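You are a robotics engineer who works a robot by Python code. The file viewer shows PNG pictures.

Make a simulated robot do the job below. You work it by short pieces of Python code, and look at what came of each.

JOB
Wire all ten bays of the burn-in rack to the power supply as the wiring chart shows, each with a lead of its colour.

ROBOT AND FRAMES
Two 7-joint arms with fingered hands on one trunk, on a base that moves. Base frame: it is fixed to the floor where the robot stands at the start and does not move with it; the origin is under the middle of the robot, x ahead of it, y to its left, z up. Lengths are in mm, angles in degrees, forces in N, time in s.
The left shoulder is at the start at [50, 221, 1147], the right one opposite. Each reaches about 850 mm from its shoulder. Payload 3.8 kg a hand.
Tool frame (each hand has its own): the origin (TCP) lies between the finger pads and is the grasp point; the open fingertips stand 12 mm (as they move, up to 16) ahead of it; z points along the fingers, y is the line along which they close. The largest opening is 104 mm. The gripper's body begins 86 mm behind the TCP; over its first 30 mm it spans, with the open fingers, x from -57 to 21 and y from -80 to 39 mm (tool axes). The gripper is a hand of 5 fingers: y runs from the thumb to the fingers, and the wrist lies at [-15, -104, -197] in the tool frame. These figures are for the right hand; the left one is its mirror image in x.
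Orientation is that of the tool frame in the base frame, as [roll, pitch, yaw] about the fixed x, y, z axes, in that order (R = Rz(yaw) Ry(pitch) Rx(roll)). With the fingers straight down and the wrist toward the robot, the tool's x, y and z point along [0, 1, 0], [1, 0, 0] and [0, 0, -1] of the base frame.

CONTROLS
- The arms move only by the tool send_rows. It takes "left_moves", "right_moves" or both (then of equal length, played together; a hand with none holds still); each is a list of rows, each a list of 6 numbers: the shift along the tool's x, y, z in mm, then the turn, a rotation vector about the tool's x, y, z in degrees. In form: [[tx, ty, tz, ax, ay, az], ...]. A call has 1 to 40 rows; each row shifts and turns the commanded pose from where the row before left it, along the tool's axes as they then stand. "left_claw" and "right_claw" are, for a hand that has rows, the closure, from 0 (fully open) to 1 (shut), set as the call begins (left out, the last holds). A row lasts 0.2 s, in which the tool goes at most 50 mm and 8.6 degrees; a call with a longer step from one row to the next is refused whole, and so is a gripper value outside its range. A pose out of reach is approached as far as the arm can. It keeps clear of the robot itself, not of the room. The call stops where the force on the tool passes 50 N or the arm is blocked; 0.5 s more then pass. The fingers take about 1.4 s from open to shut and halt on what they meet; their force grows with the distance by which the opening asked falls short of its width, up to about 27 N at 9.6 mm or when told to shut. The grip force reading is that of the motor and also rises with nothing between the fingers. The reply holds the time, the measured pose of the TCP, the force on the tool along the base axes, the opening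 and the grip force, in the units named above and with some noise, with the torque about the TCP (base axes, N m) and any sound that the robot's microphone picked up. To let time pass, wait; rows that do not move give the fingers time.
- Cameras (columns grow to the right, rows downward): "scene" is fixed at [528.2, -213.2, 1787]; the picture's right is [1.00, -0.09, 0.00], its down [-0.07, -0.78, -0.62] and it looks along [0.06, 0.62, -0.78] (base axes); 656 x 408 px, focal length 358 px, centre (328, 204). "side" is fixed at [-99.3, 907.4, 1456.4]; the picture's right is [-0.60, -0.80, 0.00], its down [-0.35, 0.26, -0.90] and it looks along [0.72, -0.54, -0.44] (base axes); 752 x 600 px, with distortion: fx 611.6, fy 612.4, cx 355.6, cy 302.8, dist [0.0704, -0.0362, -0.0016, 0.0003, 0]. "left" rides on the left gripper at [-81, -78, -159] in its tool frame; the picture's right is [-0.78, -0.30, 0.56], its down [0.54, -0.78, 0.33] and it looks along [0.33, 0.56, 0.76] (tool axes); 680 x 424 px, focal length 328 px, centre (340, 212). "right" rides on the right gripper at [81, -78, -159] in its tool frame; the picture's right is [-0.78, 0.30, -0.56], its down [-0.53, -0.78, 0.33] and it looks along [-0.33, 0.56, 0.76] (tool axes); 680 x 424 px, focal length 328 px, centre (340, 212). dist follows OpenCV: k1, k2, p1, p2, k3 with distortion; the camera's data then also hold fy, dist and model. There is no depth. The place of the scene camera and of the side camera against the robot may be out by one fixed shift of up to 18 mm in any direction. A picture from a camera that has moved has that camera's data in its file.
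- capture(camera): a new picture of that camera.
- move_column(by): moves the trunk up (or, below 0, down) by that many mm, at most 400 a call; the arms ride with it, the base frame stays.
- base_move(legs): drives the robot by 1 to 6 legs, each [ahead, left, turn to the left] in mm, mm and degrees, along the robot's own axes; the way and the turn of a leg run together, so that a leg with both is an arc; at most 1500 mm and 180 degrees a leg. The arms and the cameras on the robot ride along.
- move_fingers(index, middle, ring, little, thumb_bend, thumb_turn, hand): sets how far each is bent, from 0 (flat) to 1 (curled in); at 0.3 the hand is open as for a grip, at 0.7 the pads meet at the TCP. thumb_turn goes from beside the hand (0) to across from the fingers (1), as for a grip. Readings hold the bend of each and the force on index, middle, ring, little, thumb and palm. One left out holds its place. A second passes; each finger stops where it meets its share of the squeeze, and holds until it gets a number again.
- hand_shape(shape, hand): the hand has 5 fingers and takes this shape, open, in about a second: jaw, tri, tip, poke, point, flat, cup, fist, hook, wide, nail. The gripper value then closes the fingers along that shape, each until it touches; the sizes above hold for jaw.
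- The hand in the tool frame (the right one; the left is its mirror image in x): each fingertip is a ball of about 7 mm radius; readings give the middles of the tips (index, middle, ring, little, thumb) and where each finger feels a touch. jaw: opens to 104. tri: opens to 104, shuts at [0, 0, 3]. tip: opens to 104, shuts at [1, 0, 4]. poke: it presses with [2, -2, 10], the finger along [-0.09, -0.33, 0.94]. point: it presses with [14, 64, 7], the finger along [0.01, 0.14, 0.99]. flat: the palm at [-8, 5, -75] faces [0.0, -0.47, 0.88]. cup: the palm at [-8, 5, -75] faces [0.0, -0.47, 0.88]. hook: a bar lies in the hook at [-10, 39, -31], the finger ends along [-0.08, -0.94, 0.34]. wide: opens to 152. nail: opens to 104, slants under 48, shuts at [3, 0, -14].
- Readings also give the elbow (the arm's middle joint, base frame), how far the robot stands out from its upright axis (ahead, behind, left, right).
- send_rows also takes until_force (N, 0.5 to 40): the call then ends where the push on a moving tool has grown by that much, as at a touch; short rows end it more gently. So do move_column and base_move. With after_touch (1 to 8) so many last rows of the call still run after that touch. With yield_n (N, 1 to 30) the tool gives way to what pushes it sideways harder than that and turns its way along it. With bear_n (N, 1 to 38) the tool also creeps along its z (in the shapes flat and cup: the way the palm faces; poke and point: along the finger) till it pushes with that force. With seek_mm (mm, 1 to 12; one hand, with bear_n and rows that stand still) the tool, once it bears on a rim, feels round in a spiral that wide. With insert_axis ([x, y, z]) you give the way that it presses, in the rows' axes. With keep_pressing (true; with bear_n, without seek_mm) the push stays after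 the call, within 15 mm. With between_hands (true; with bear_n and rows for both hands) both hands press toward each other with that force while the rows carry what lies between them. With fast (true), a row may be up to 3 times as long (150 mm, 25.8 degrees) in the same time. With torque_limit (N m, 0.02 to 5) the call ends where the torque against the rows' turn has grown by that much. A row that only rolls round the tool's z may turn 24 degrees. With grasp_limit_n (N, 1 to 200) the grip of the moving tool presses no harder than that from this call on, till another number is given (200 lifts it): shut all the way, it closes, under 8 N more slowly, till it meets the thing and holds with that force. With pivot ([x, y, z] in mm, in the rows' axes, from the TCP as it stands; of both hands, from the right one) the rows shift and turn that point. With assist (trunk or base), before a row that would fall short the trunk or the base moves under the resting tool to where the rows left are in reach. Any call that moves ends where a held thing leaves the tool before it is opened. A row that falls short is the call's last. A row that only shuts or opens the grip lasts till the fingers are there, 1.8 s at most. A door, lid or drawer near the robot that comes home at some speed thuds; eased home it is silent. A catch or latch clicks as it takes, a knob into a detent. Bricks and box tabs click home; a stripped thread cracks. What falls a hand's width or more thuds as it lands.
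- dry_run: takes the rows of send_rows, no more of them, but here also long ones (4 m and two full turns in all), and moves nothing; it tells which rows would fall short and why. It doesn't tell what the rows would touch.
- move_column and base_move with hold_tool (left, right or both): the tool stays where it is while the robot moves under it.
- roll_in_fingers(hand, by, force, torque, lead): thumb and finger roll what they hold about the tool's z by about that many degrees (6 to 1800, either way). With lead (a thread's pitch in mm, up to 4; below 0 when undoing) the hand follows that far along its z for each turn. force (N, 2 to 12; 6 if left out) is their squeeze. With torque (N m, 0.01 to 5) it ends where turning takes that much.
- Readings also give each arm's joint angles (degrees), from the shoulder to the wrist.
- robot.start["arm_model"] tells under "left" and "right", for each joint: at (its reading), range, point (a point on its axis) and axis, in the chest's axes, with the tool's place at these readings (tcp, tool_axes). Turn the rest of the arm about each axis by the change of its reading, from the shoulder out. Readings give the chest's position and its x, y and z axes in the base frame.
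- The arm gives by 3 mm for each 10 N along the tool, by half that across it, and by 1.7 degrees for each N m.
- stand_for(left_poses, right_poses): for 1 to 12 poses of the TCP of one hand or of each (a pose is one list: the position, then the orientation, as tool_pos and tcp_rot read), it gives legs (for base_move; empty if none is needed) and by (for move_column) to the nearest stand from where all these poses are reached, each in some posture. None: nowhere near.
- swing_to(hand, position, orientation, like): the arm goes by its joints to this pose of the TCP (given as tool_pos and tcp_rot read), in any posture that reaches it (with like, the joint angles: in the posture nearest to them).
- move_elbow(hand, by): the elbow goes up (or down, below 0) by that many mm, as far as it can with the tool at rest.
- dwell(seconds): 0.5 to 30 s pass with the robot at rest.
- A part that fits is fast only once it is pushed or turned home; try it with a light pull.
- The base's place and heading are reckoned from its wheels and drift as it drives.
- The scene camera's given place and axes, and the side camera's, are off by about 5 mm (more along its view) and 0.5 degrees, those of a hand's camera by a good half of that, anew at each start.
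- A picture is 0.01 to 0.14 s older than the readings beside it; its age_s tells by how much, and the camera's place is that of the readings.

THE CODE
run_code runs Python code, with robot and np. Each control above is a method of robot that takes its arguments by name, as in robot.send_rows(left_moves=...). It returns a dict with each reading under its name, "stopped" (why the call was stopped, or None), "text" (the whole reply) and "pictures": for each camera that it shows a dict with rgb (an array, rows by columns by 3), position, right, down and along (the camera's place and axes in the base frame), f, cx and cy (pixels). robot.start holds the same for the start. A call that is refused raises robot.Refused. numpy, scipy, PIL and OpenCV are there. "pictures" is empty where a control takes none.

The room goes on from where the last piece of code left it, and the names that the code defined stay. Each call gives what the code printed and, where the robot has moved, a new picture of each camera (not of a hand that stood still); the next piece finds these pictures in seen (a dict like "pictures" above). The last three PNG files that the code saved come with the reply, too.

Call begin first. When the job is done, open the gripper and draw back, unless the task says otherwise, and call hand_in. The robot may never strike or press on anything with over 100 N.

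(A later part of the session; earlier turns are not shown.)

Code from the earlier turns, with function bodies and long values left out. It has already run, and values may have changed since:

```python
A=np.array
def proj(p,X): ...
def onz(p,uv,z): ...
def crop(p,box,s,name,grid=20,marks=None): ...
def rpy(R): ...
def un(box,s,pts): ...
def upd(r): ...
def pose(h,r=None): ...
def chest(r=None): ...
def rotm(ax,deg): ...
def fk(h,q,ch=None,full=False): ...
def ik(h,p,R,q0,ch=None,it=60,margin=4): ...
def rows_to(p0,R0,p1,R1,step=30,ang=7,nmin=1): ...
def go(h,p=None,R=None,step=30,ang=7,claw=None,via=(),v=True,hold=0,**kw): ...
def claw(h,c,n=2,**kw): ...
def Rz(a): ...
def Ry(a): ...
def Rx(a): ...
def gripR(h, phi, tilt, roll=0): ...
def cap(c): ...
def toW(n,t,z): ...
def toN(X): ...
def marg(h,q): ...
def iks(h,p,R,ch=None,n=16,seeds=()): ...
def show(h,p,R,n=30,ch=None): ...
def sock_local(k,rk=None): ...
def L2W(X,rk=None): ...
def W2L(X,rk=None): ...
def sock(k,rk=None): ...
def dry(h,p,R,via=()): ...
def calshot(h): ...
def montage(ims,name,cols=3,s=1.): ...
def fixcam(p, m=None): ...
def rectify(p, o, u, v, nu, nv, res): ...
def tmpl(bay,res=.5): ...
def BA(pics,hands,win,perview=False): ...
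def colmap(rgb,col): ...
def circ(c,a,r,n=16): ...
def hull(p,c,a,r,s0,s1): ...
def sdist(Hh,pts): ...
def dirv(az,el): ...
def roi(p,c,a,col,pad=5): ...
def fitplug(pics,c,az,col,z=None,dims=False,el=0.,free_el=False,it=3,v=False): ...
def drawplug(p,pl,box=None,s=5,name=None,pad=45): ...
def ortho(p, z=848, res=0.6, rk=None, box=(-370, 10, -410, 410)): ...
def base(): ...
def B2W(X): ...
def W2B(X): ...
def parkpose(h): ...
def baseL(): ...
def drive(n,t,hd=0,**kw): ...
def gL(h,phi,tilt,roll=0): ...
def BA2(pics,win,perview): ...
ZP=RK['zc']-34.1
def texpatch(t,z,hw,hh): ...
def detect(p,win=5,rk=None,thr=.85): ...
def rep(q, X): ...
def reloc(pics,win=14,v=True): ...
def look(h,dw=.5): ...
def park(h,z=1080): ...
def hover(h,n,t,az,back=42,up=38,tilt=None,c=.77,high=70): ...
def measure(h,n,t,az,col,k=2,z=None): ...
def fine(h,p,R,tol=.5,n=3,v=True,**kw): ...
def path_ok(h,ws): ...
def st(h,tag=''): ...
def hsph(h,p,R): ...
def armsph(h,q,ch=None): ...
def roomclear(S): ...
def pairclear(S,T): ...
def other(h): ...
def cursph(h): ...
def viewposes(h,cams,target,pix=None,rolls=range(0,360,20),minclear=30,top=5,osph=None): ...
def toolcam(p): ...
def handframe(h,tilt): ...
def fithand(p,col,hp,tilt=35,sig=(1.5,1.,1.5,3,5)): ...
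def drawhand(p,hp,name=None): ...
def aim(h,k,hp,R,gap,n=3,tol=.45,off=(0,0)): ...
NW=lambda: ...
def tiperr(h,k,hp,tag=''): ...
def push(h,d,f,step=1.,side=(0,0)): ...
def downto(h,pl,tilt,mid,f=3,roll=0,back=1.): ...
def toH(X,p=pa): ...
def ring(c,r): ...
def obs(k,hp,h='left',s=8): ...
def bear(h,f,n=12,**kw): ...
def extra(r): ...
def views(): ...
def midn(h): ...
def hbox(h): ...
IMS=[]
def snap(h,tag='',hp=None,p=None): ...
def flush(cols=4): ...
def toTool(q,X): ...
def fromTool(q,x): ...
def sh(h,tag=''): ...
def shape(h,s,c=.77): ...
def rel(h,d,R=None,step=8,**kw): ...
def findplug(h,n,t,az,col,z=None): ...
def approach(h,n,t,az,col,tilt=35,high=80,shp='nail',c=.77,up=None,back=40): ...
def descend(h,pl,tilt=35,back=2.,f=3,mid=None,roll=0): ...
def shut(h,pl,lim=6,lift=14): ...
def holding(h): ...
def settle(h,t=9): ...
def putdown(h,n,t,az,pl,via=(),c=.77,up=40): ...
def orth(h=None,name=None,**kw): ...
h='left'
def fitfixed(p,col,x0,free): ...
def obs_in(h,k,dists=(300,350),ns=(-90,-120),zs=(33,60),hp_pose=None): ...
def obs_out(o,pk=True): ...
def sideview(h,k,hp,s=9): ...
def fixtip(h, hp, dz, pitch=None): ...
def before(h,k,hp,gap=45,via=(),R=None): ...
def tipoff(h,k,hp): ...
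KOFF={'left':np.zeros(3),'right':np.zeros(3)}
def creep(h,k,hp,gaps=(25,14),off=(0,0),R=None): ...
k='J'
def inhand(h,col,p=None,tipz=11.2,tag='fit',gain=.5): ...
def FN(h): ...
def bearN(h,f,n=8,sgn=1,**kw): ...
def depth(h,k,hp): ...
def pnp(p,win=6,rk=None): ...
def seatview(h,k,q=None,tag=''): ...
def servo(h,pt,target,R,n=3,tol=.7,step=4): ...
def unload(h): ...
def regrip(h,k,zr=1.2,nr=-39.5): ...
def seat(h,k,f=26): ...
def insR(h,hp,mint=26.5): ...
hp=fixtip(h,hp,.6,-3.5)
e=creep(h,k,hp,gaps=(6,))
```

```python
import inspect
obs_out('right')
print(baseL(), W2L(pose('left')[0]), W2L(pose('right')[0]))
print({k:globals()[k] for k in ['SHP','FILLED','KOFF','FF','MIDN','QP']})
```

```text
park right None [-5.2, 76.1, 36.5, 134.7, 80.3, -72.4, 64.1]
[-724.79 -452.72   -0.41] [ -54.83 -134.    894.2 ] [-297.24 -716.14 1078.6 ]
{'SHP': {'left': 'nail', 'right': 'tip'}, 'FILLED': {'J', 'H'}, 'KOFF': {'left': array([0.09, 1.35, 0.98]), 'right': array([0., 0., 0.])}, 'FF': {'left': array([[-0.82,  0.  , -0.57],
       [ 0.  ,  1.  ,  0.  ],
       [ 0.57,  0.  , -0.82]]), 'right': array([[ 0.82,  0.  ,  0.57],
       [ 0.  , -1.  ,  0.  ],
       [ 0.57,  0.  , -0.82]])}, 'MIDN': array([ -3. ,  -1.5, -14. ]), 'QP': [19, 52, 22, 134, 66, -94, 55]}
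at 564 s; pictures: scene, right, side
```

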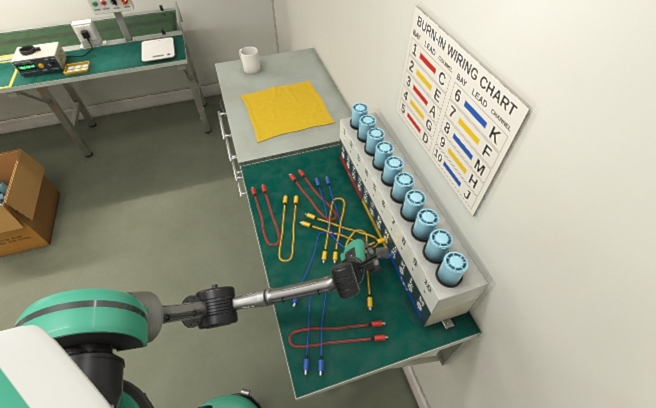

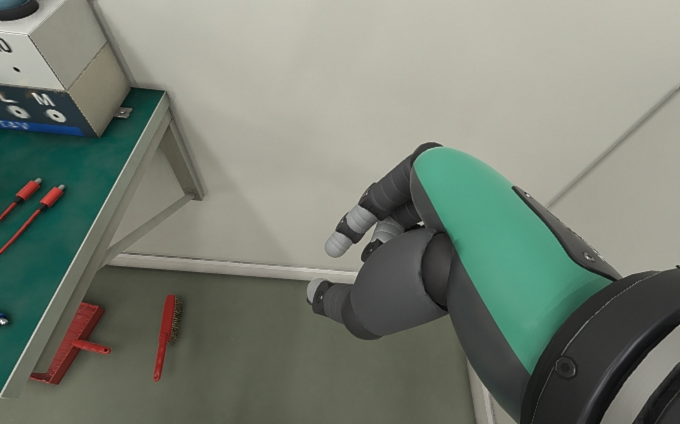

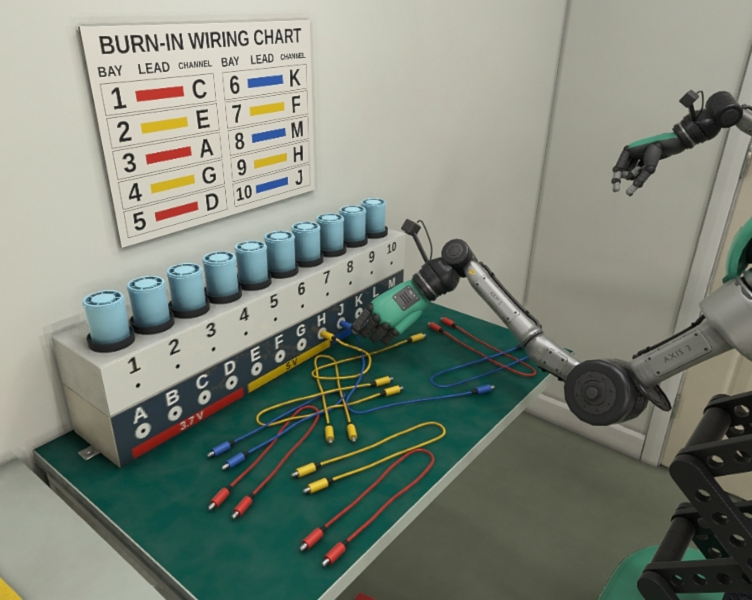

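```python
import dis,io
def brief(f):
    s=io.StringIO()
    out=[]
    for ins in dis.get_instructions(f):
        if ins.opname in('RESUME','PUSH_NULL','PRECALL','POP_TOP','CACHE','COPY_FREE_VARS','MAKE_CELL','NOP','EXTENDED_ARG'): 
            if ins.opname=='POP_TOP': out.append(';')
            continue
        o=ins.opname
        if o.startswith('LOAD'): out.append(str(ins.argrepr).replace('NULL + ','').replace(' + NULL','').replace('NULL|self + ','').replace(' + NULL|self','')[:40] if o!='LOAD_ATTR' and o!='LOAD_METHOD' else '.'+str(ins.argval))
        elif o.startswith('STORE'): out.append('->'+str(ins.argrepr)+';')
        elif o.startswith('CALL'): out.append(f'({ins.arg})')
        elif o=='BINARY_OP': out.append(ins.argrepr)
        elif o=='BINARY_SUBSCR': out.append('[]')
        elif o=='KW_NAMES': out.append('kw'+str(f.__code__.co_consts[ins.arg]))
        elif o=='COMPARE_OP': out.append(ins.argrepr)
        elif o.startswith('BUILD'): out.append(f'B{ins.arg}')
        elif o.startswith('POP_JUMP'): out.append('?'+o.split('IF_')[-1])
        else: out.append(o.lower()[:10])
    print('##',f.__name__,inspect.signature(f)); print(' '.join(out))
for f in (rel,approach,descend,shut,settle,putdown,before,creep,regrip,seat,insR,park,orth,gL,inhand,bearN,depth,tipoff,findplug):
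    brief(f)
```

```text
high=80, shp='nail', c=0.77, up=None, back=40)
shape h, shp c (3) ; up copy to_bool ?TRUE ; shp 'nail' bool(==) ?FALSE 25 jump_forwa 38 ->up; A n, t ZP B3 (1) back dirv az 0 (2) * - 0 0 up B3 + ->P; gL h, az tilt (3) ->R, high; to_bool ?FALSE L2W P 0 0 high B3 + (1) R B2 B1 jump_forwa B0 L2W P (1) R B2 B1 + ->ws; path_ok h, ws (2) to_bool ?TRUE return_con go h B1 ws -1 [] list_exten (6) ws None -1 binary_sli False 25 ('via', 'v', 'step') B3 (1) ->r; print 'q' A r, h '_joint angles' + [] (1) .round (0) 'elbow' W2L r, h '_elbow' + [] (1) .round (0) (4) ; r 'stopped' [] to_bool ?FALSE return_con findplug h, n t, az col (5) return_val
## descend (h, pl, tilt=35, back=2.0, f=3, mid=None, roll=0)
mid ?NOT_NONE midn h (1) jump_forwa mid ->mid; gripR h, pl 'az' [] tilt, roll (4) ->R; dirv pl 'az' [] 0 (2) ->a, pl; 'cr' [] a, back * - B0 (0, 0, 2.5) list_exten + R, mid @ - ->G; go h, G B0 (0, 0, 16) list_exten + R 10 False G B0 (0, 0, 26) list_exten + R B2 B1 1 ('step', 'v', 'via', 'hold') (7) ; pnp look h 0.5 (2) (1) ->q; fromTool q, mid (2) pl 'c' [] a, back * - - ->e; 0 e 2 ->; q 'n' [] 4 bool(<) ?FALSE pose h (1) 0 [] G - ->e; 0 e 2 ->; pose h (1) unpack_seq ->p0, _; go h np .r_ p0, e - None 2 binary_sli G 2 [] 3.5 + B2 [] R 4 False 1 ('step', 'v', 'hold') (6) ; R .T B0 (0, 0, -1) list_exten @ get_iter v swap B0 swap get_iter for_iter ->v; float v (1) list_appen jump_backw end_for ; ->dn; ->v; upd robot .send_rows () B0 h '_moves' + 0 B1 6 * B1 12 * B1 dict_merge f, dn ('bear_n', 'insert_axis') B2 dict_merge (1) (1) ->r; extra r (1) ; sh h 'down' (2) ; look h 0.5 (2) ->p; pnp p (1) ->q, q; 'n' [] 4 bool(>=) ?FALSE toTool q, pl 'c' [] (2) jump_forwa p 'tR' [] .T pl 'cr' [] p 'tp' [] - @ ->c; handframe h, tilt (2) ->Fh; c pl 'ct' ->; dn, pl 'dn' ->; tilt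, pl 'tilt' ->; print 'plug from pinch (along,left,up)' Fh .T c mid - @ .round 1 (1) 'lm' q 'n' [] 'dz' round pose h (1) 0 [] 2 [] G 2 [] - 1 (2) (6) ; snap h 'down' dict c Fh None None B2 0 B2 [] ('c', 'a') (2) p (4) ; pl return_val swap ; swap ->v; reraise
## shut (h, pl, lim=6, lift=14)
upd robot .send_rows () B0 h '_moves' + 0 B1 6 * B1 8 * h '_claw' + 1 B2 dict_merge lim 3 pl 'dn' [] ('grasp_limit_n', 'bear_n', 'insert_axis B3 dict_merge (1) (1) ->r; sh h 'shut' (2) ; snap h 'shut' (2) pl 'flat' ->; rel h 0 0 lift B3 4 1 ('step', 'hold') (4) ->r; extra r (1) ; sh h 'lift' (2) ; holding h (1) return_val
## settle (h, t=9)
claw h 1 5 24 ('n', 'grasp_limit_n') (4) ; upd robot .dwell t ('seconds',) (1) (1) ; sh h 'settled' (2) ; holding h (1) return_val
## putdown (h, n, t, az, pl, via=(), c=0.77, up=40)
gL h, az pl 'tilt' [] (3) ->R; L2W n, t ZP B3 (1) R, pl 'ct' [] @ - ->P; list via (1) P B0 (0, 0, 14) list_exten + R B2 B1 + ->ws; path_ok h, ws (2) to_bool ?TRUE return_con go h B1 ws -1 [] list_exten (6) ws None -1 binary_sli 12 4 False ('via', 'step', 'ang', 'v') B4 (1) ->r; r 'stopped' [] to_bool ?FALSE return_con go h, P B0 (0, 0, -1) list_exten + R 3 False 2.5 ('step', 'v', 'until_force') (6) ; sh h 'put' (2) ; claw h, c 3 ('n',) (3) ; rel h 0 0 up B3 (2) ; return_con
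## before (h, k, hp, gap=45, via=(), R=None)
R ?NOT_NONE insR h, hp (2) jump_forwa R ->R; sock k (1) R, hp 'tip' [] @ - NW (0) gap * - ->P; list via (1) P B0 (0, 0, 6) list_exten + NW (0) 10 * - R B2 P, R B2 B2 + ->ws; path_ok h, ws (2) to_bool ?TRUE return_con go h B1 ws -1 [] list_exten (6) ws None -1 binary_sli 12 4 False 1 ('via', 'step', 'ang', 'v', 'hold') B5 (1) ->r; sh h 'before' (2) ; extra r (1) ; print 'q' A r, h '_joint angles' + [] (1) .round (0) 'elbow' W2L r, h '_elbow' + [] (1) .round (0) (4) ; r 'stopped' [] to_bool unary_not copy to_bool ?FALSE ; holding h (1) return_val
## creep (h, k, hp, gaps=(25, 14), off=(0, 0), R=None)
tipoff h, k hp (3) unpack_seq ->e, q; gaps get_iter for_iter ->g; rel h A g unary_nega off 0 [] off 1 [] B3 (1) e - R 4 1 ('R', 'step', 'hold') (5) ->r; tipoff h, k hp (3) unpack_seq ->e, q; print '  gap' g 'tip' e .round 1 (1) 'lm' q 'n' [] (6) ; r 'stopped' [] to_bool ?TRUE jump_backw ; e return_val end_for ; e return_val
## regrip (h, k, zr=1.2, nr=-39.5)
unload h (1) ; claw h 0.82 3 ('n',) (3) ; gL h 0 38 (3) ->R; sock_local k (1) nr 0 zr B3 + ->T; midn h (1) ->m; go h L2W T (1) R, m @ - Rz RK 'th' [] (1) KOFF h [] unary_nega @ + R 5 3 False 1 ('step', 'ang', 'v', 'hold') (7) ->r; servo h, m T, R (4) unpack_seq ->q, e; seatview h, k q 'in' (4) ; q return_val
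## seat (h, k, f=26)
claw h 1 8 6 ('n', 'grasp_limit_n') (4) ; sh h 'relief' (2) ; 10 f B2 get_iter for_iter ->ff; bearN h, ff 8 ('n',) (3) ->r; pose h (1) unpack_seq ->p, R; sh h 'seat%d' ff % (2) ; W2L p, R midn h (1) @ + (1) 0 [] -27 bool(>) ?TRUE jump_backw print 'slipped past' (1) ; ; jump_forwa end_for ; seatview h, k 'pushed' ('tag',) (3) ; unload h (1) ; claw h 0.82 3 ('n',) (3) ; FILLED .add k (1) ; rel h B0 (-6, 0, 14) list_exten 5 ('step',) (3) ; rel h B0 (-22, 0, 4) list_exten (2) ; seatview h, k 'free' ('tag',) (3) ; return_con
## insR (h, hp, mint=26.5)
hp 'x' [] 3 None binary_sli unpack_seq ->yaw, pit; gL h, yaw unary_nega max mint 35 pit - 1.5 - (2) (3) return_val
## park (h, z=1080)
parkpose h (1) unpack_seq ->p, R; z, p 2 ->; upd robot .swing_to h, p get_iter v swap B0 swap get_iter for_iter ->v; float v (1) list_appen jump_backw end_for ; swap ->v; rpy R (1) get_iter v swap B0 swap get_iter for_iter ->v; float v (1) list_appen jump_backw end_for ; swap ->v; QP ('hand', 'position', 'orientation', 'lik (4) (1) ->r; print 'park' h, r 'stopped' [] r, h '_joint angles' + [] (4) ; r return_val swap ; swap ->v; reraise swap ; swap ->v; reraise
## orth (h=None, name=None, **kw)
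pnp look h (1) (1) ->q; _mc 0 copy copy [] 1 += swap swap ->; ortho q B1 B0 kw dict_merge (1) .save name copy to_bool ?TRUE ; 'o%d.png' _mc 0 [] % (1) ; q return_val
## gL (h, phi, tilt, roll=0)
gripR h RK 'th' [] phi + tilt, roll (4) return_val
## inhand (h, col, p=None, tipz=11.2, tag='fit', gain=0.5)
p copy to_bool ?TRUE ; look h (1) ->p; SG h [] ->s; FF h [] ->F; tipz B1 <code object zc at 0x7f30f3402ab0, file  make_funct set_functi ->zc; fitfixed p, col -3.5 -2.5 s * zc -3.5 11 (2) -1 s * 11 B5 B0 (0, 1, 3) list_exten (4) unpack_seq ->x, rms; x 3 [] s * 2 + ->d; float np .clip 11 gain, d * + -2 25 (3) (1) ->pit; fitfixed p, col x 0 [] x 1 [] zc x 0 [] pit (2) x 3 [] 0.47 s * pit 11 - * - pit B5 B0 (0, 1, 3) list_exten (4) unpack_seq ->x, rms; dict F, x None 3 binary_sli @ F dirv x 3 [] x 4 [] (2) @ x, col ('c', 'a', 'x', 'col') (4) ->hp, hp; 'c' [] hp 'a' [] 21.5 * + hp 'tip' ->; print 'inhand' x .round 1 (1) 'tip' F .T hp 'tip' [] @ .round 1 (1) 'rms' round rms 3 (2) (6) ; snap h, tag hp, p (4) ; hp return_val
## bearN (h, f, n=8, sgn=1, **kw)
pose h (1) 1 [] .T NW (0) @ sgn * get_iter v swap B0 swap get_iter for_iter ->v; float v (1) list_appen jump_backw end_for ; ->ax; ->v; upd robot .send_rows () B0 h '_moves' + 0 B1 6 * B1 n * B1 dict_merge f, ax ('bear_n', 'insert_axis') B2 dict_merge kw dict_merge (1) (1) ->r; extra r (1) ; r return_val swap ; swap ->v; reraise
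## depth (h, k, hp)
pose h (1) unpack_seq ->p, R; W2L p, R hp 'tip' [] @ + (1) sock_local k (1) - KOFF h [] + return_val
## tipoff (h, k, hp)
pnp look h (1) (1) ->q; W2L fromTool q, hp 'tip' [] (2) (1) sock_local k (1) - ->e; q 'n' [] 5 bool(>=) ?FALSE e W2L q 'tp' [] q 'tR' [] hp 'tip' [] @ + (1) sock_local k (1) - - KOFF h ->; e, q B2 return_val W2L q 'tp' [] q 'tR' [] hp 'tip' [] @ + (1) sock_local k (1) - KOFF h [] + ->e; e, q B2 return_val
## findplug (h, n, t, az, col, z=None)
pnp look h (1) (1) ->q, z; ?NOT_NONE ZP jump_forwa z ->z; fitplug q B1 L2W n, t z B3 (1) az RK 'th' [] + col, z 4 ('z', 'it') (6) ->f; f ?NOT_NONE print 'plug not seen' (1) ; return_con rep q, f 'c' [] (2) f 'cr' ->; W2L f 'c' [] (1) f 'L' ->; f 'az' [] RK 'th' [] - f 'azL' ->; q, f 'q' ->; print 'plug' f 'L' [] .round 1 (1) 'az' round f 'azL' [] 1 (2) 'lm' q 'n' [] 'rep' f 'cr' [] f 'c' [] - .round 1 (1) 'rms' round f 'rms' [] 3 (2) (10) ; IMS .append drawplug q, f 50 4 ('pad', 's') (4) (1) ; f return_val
at 564 s; pictures: none, as the robot has not moved
```

```python
h='left'
r=rel(h,[-90,0,60],step=20)
P=L2W([-260,-230,1060]);R=gL(h,0,30)
print(path_ok(h,[(P,R)]))
go(h,P,R,step=25)
q=orth(h)
print(q['n'])
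```

```text
True
left at [ 527.8  155.9 1060.4] err [ 1.43 -0.6   0.4 ] 0.3 F [0.4, 0.0, -0.5] w 18.3 
33
at 570 s; pictures: scene, left, side, o14.png
```

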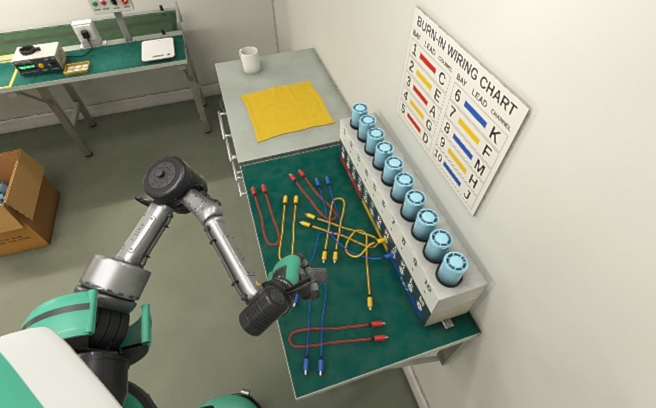

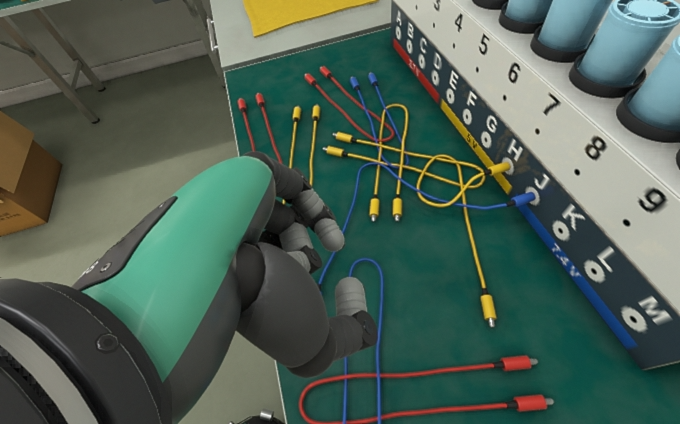

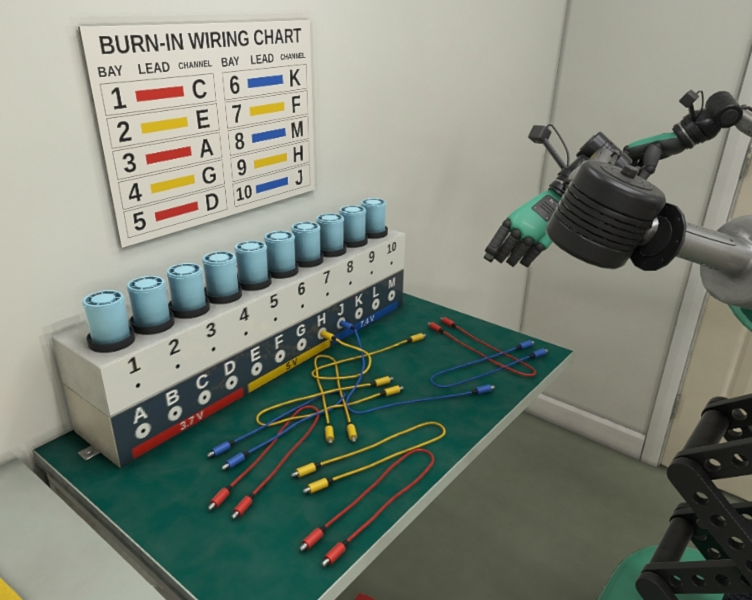

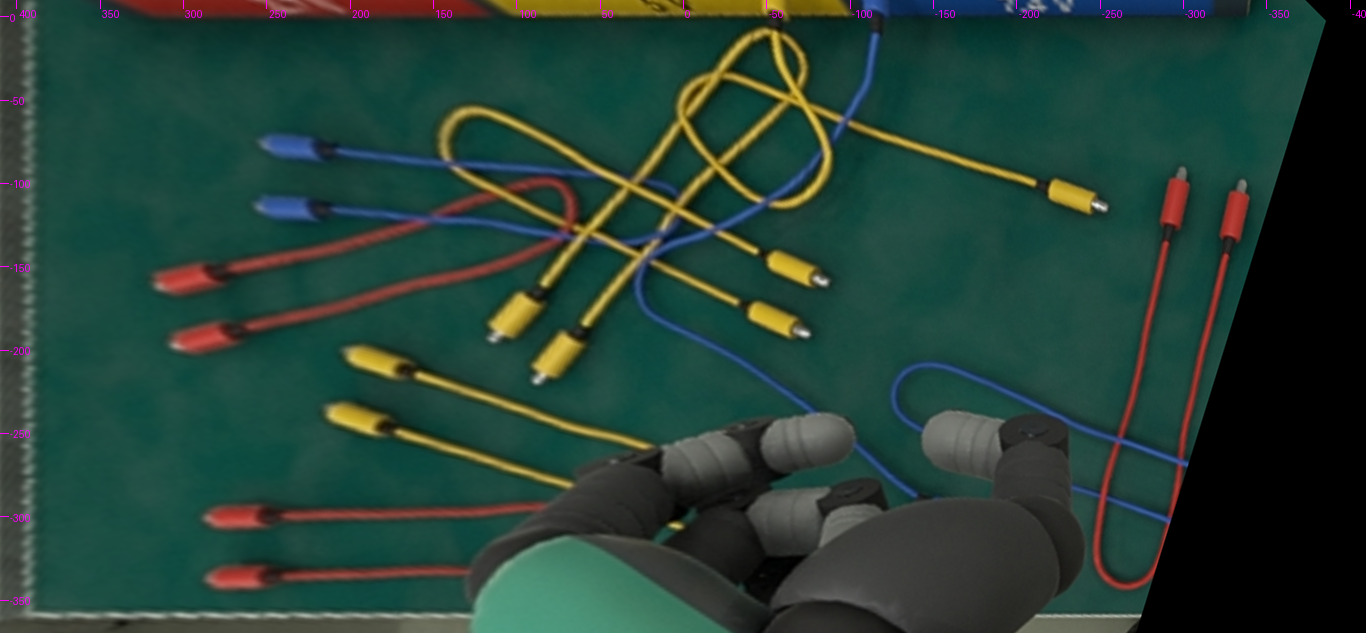

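```python
r=robot.dwell(seconds=0.5);upd(r)
print(r['text'][:1800])
for f in (drive,show,iks,path_ok,holding,rel,go): brief(f)
```

```text
time_s: 570.5
left_tool_pos: [527.6, 155.7, 1060.3]
left_tcp_rot: [-179.8, 29.8, -165.8]
left_ft_force: [0.4, -0.2, -0.6]
left_mean force: [0.25, 0.13, 0.28]
left_wrist_torque: [-0.02, -0.01, 0.01]
left_width: 18.3
left_grip_force: 0.0
left_shape: nail
left_bend: [0.72, 0.93, 0.95, 0.96, 0.5, 1.0]
left_finger forces: [0.0, 0.0, 0.0, 0.1, 0.1, 0.0]
left_fingertips: [[-1.5, 16.8, -13.0], [8.4, -4.9, -47.0], [25.4, -6.6, -55.3], [36.5, -7.8, -61.5], [-2.9, -16.3, -15.3]]
left_joint angles: [126.6, 50.2, -103.5, 127.1, 72.6, -115.5, 167.6]
left_elbow: [258.0, 300.8, 1237.1]
right_tool_pos: [608.0, -324.1, 1078.7]
right_tcp_rot: [179.7, -30.0, 88.7]
right_ft_force: [-0.4, 0.2, 0.2]
right_mean force: [-0.03, 0.01, -0.06]
right_wrist_torque: [0.02, 0.0, 0.03]
right_width: 15.2
right_grip_force: 0.1
right_shape: tip
right_bend: [0.64, 0.93, 0.95, 0.96, 0.65, 1.0]
right_finger forces: [0.0, 0.1, 0.1, 0.1, 0.0, 0.0]
right_fingertips: [[-0.1, 13.8, 4.0], [-9.1, -2.9, -47.7], [-24.9, -7.3, -54.5], [-36.6, -8.6, -62.3], [0.2, -16.0, 1.9]]
right_joint angles: [-3.4, 76.7, 37.5, 134.6, 81.9, -73.7, 64.3]
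right_elbow: [306.4, -650.4, 1092.1]
trunk travel left (down, up): [-225.0, 231.0]
robot x, y, heading: [129.3, -172.1, 13.6]
stands out: [473.0, 340.0, 490.0, 583.0]
chest position: [139.3, -168.4, 1148.6]
chest axes: [[0.9623, 0.2298, -0.1453], [-0.2323, 0.9727, 0.0001], [0.1413, 0.0337, 0.9894]]
## drive (n, t, hd=0, **kw)
W2B L2W n, t 0 B3 (1) (1) ->X; RK 'th' [] hd + base (0) 2 [] - ->dh; B0 ->legs; abs dh (1) 1.5 bool(>) ?FALSE legs .append 0 0 float dh (1) B3 (1) ; Rz dh unary_nega (1) X @ ->X; legs .append float X 0 [] (1) float X 1 [] (1) 0 B3 (1) ; upd robot .base_move () 'legs' legs B1 kw dict_merge (1) (1) ->r; print 'base' baseL (0) r 'stopped' [] (3) ; r return_val
## show (h, p, R, n=30, ch=None)
iks h A p float (2) R, ch n (5) ->qs, qs; .sort h B1 <code object <lambda> at 0x7f30f33dfee0, make_funct set_functi ('key',) (1) ; qs None 12 binary_sli get_iter for_iter ->q; print np .round q (1) 'm' round marg h q (2) .min (0) (1) 'elbow' np .round fk h q, ch True (4) 2 [] 3 [] (1) (5) ; jump_backw end_for ; return_con
## iks (h, p, R, ch=None, n=16, seeds=())
_AM h [] 5 [] ->rg; B0 ->out; range n len seeds (1) + (1) get_iter for_iter ->i; i len seeds (1) bool(<) ?FALSE seeds, i [] jump_forwa rg None None B2 0 B2 [] rg None None B2 1 B2 [] rg None None B2 0 B2 [] - rng .uniform 0.15 0.85 7 (3) * + ->q0; ik h, p R, q0 ch 40 ('it',) (6) unpack_seq ->q, e; e 1 bool(<) ?TRUE jump_backw out .append q (1) ; jump_backw end_for ; out return_val
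## path_ok (h, ws)
dry h B1 ws -1 [] list_exten (6) 'via' ws None -1 binary_sli B1 (1) 'text' [] ->tx; 'every row' tx contains_o ?FALSE print tx (1) ; return_con return_con
## holding (h)
ST 'r' [] h '_finger forces' + [] ->ff; ST 'r' [] h '_fingertips' + [] ->t; ff 0 [] 1 > copy to_bool ?FALSE ; ff 4 [] 1 > copy to_bool ?FALSE ; t 0 [] 1 [] t 4 [] 1 [] - 16.5 > return_val
## rel (h, d, R=None, step=8, **kw)
pose h (1) unpack_seq ->p0, R0; go h, p0 Rz RK 'th' [] (1) A d float (2) @ + R ?NOT_NONE R0 jump_forwa R B3 step False ('step', 'v') B2 kw dict_merge (1) return_val
## go (h, p=None, R=None, step=30, ang=7, claw=None, via=(), v=True, hold=0, **kw)
pose h (1) unpack_seq ->p0, R0; p ?NOT_NONE p0 jump_forwa A p float (2) ->p, R; ?NOT_NONE R0 jump_forwa R ->R; B0 ->rows; list via (1) p, R B2 B1 + get_iter for_iter unpack_seq ->pv, Rv; Rv ?NOT_NONE R0 jump_forwa Rv ->Rv; A pv float (2) ->pv; rows rows_to p0, R0 pv, Rv step, ang (6) += ->rows, pv; Rv ->R0, p0; jump_backw end_for ; rows 0.0 B1 6 * B1 hold * += ->rows; rows to_bool ?FALSE h '_moves' + rows None 40 binary_sli B1 ->a, rows; 40 None binary_sli ->rows; claw ?NONE claw, a h '_claw' + ->; upd robot .send_rows () B0 a dict_merge kw dict_merge (1) (1) ->r; r 'stopped' [] to_bool ?FALSE jump_forwa rows to_bool ?FALSE jump_backw pose h (1) unpack_seq ->pp; ->RR; np .degrees Rot .from_matrix RR .T R @ (1) .magnitude (0) (1) ->ea; v to_bool ?TRUE r 'stopped' [] to_bool ?FALSE print h 'at' pp 'err' pp p - round ea 1 (2) 'F' r h '_ft_force' + [] 'w' r h '_width' + [] r 'stopped' [] to_bool ?FALSE 'STOP ' str r 'stopped' [] (1) + jump_forwa '' (11) ; r return_val
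at 570 s; pictures: scene, side
```

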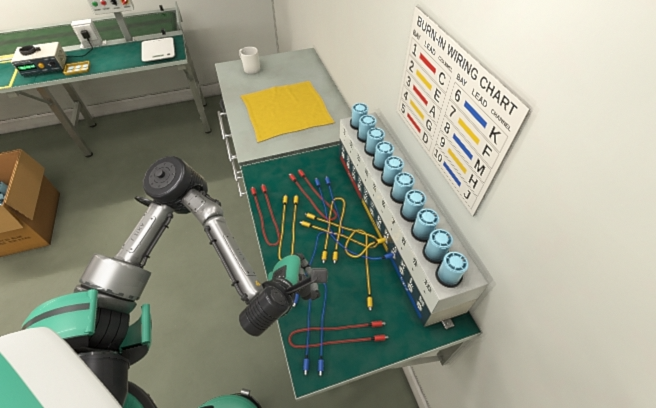

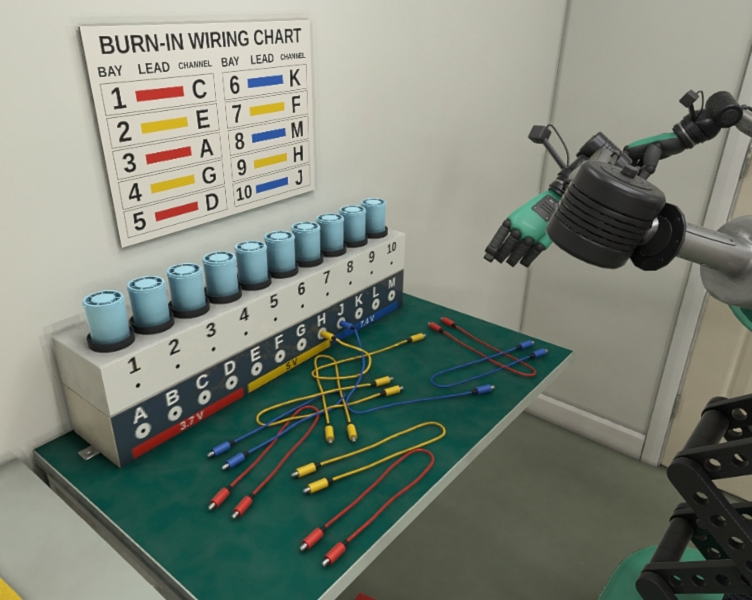

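```python
r=park('left')
r=upd(robot.move_elbow(hand='right',by=-150))
print(r['stopped'],r['stands out'],r['right_joint angles'],W2L(r['right_elbow']),W2L(r['left_elbow']),W2L(pose('left')[0]))
```

```text
park left None [-4.2, 76.2, 36.7, 135.1, 80.7, -73.2, 65.0]
None [487.0, 340.0, 583.0, 463.0] [32.9, 33.9, 18.5, 134.7, 56.4, -112.0, 49.5] [-557.24 -844.94  942.2 ] [-660.67   58.04 1094.  ] [-292.46 -195.82 1081.2 ]
at 577 s; pictures: scene, left, side
```

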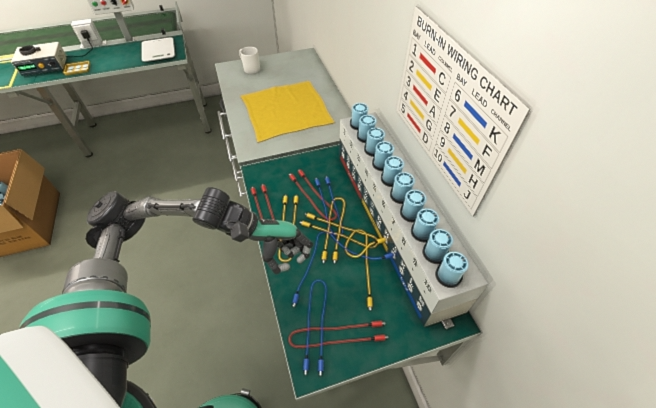

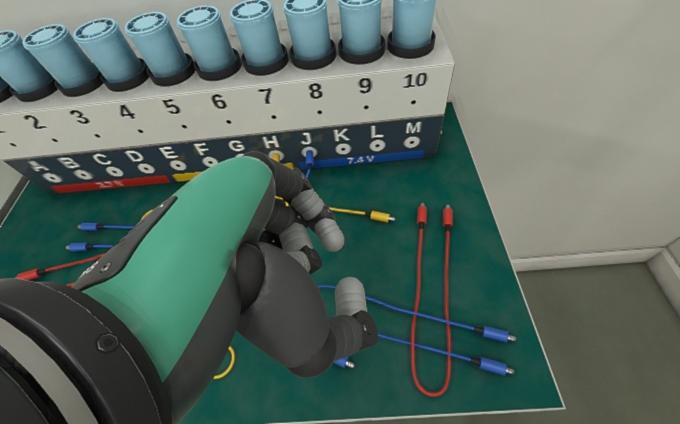

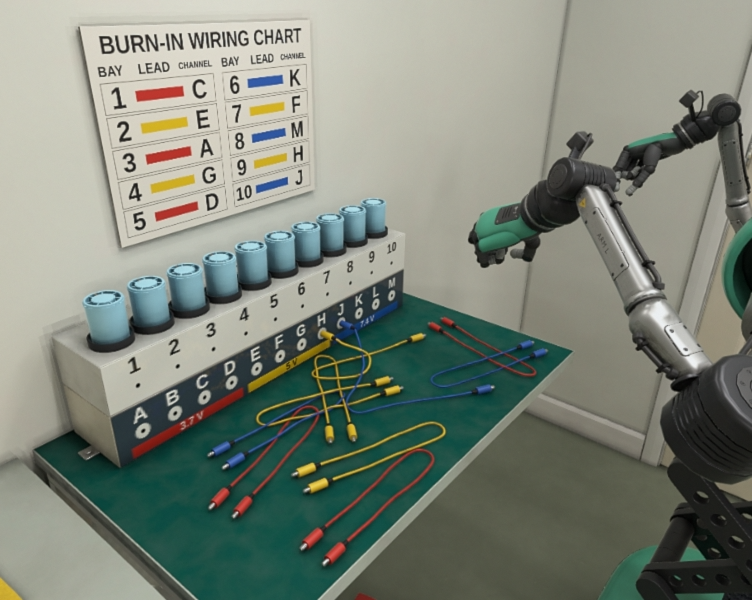

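```python
drive(-730,-650)
reloc([look(h)])
p=look(h); q=pnp(p)
uv=proj(q,L2W([-280,-290,850]))
print(uv)
crop(q,(int(uv[0])-70,int(uv[1])-60,int(uv[0])+70,int(uv[1])+60),7,'c1.png',grid=1000)
pl=approach(h,-110,-296,-10,'r')
flush()
```

```text
base [-732.67 -645.03   -0.51] None
reloc [22] moved [-0.39  0.74  0.02] res 0.05
[279.58 339.45]
q [-50. 127.  30. 109.  42. -65. 167.] elbow [-502. -206. 1226.]
plug [-114.4 -295.6  853. ] az -12.5 lm 7 rep [ 0.1 -1.3 -0.7] rms 0.082
at 585 s; pictures: scene, right, left, side, c1.png, v15.png
```

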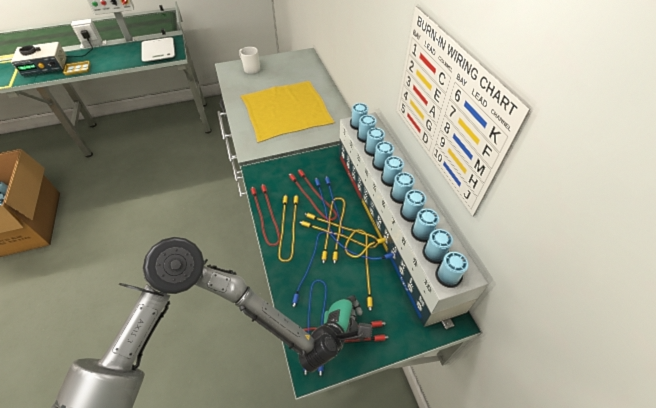

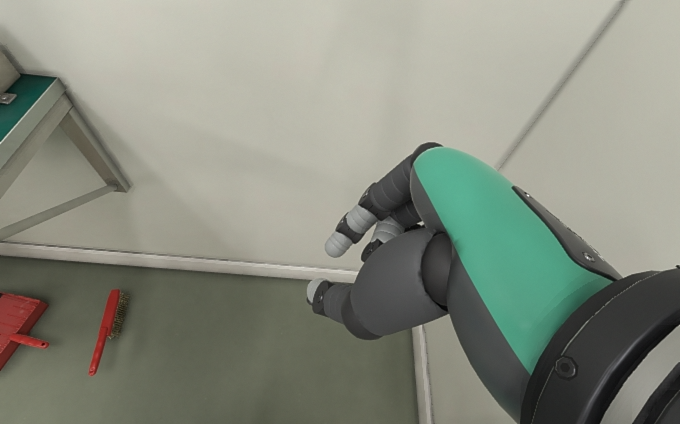

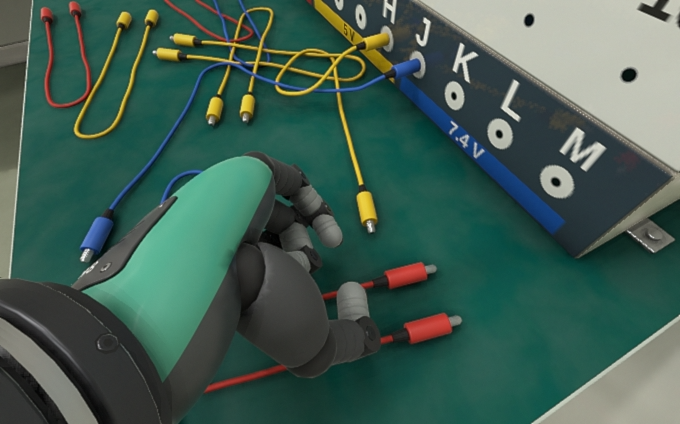

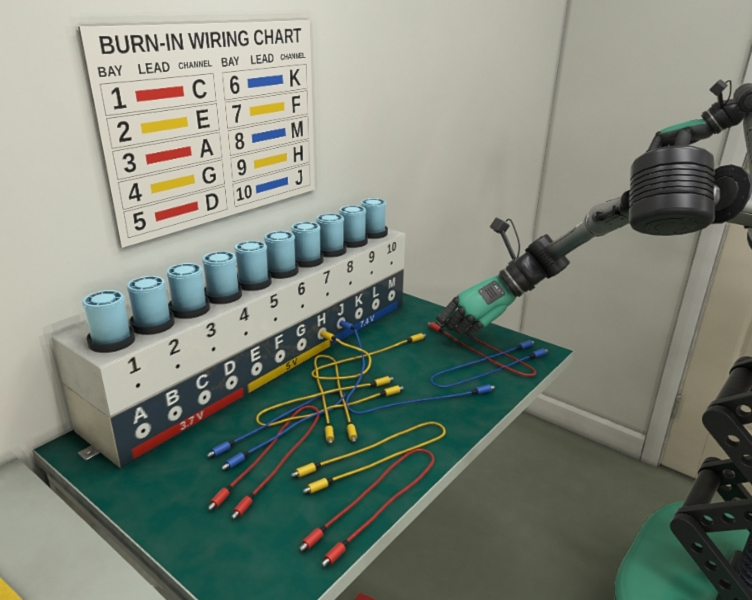

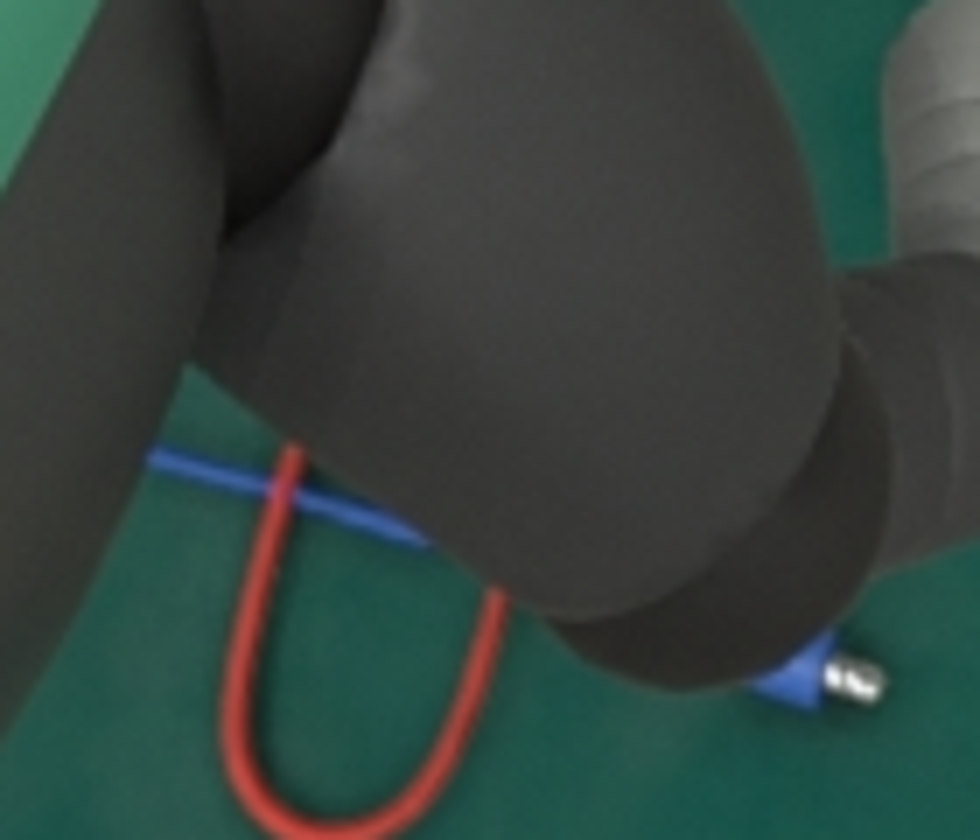

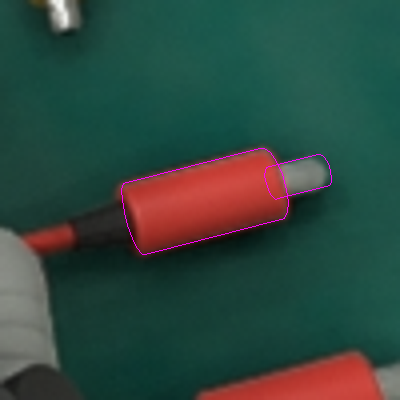

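```python
R=gL(h,-10,35)
ws=[(L2W([-160,-285,930]),R),(L2W([-320,-255,915]),R)]
if path_ok(h,ws):
    go(h,*ws[-1],via=ws[:-1],step=20)
    q=pnp(look(h))
    uv=proj(q,L2W([-275,-280,850]))
    crop(q,(int(uv[0])-75,int(uv[1])-65,int(uv[0])+75,int(uv[1])+65),7,'c2.png',grid=1000)
```

```text
left hand would fall short: row 3 (row 3: joint 4 at its end (1 is at the shoulder); short by 6.0 mm and 0.0 degrees; the last pose is in reach with the trunk moved by 50.0 mm; with assist the robot looks for a place from which the rows are in reach)
left fingertips at the last pose, as now bent (base frame): [[468.0, 135.0, 929.0], [441.0, 110.0, 950.0], [423.0, 106.0, 947.0], [410.0, 104.0, 946.0], [470.0, 96.0, 930.0]]
at 585 s; pictures: scene, side
```

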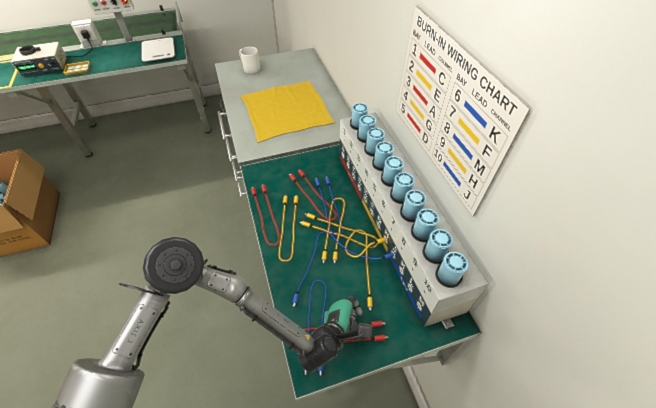

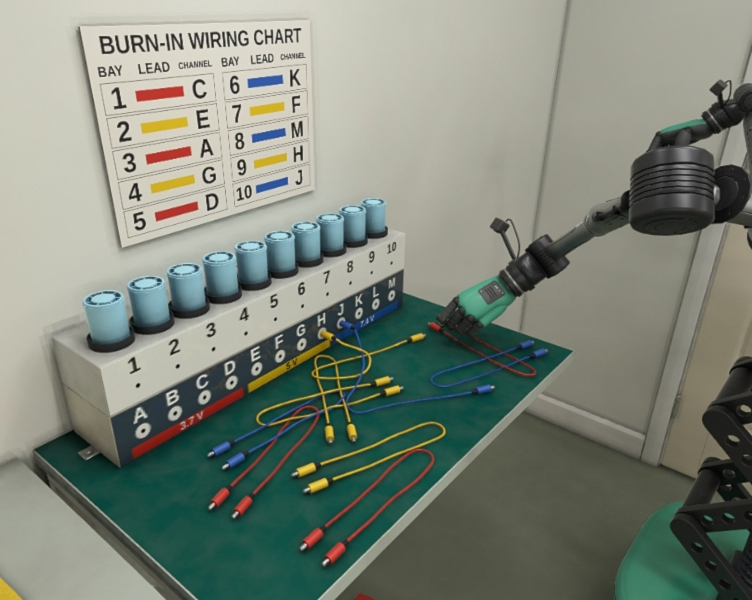

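```python
R=gL(h,-10,35);R2=gL(h,-60,35)
ws=[(L2W([-160,-285,930]),R),(L2W([-290,-215,915]),R2)]
if path_ok(h,ws):
    r=go(h,*ws[-1],via=ws[:-1],step=20)
    print(r['left_joint angles'])
    q=pnp(look(h))
    uv=proj(q,L2W([-275,-280,850]))
    crop(q,(int(uv[0])-75,int(uv[1])-65,int(uv[0])+75,int(uv[1])+65),7,'c2.png',grid=1000)
```

```text
left at [493.5 163.4 916.2] err [ 0.18 -1.07  1.2 ] 0.2 F [-0.8, -0.1, -1.0] w 24.7 
[-38.2, 55.5, 48.7, 119.2, 73.3, -49.6, 42.8]
at 588 s; pictures: scene, left, side, c2.png
```

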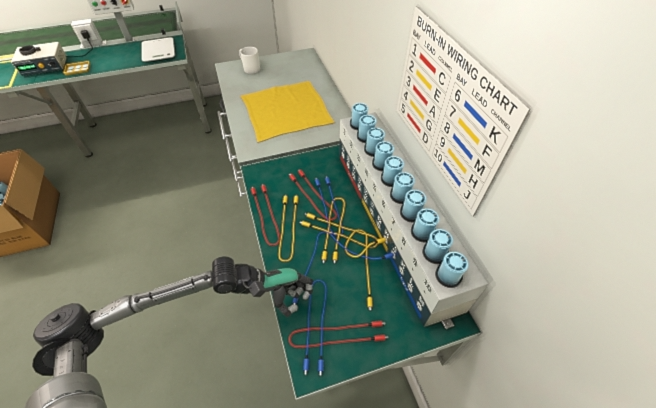

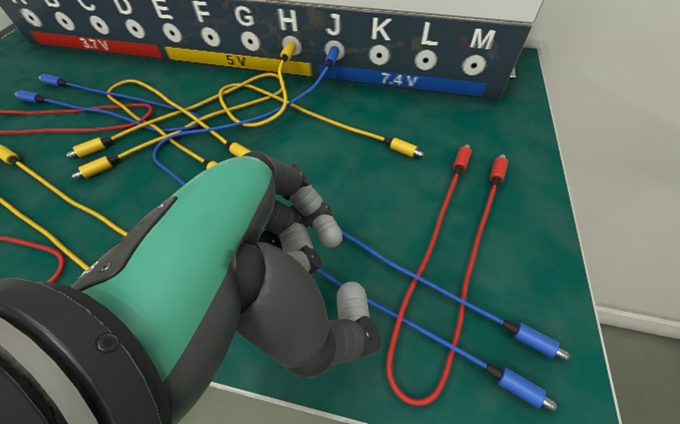

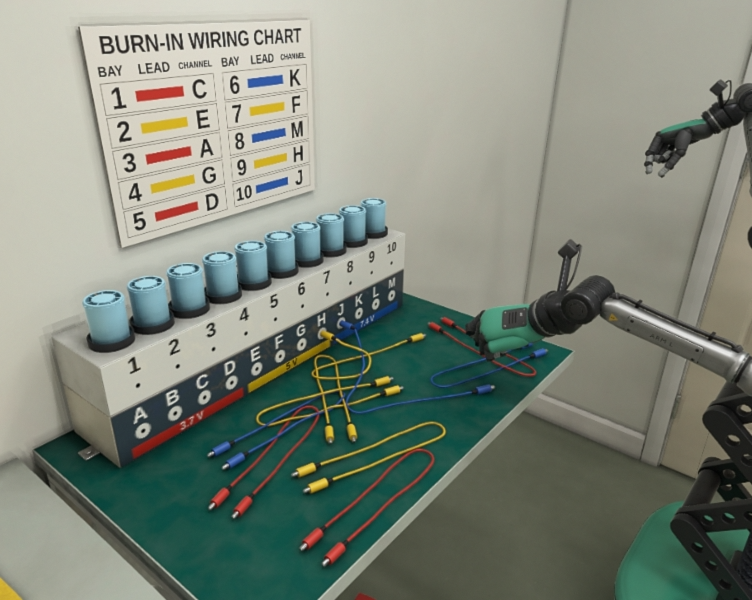

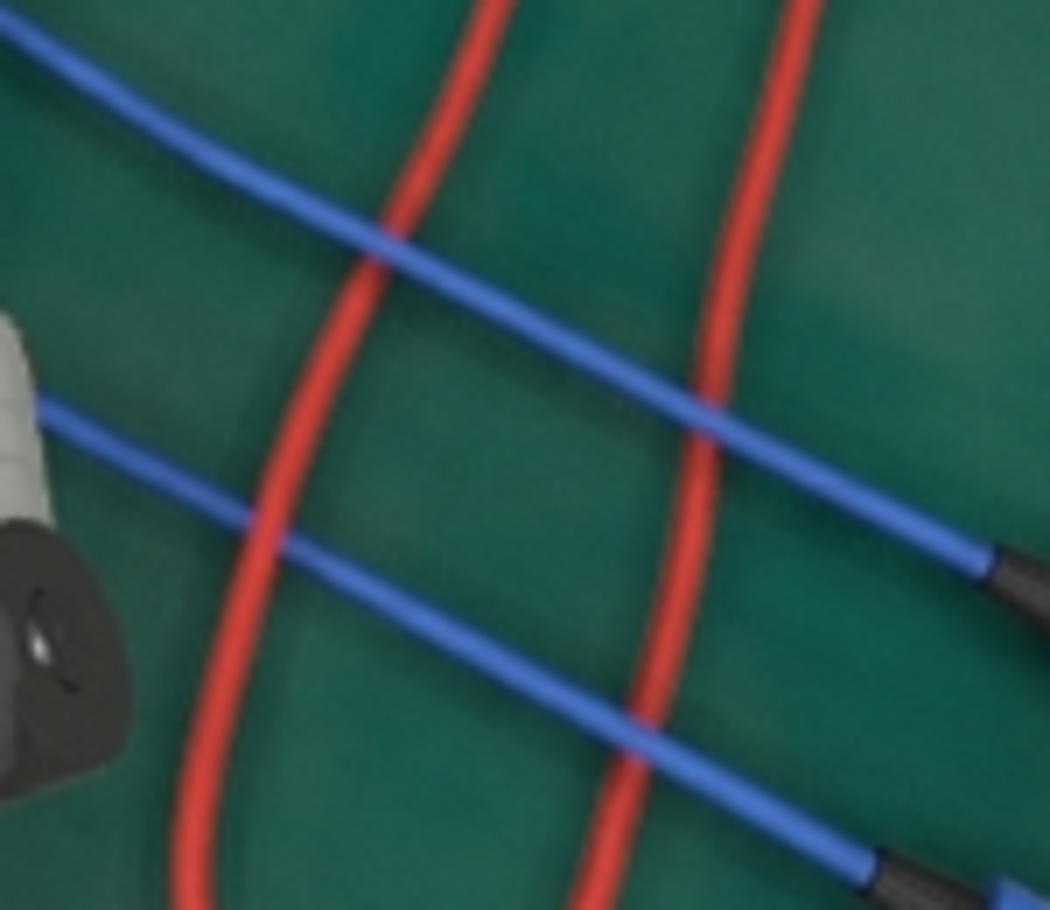

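```python
for uv in [(540,341),(522,387)]:
    print(W2L(onz(q,uv,ZP)))
pl=approach(h,-293,-345,-110,'b',high=30)
flush()
```

```text
[-285.12 -350.69  853.  ]
[-317.97 -335.92  853.  ]
q [-20.  93.   8.  98. 142. -46. -29.] elbow [-644. -135. 1150.]
plug [-284.8 -348.1  853. ] az -109.1 lm 4 rep [ 0.1 -0.6 -0.7] rms 0.065
at 592 s; pictures: scene, left, side, v16.png
```

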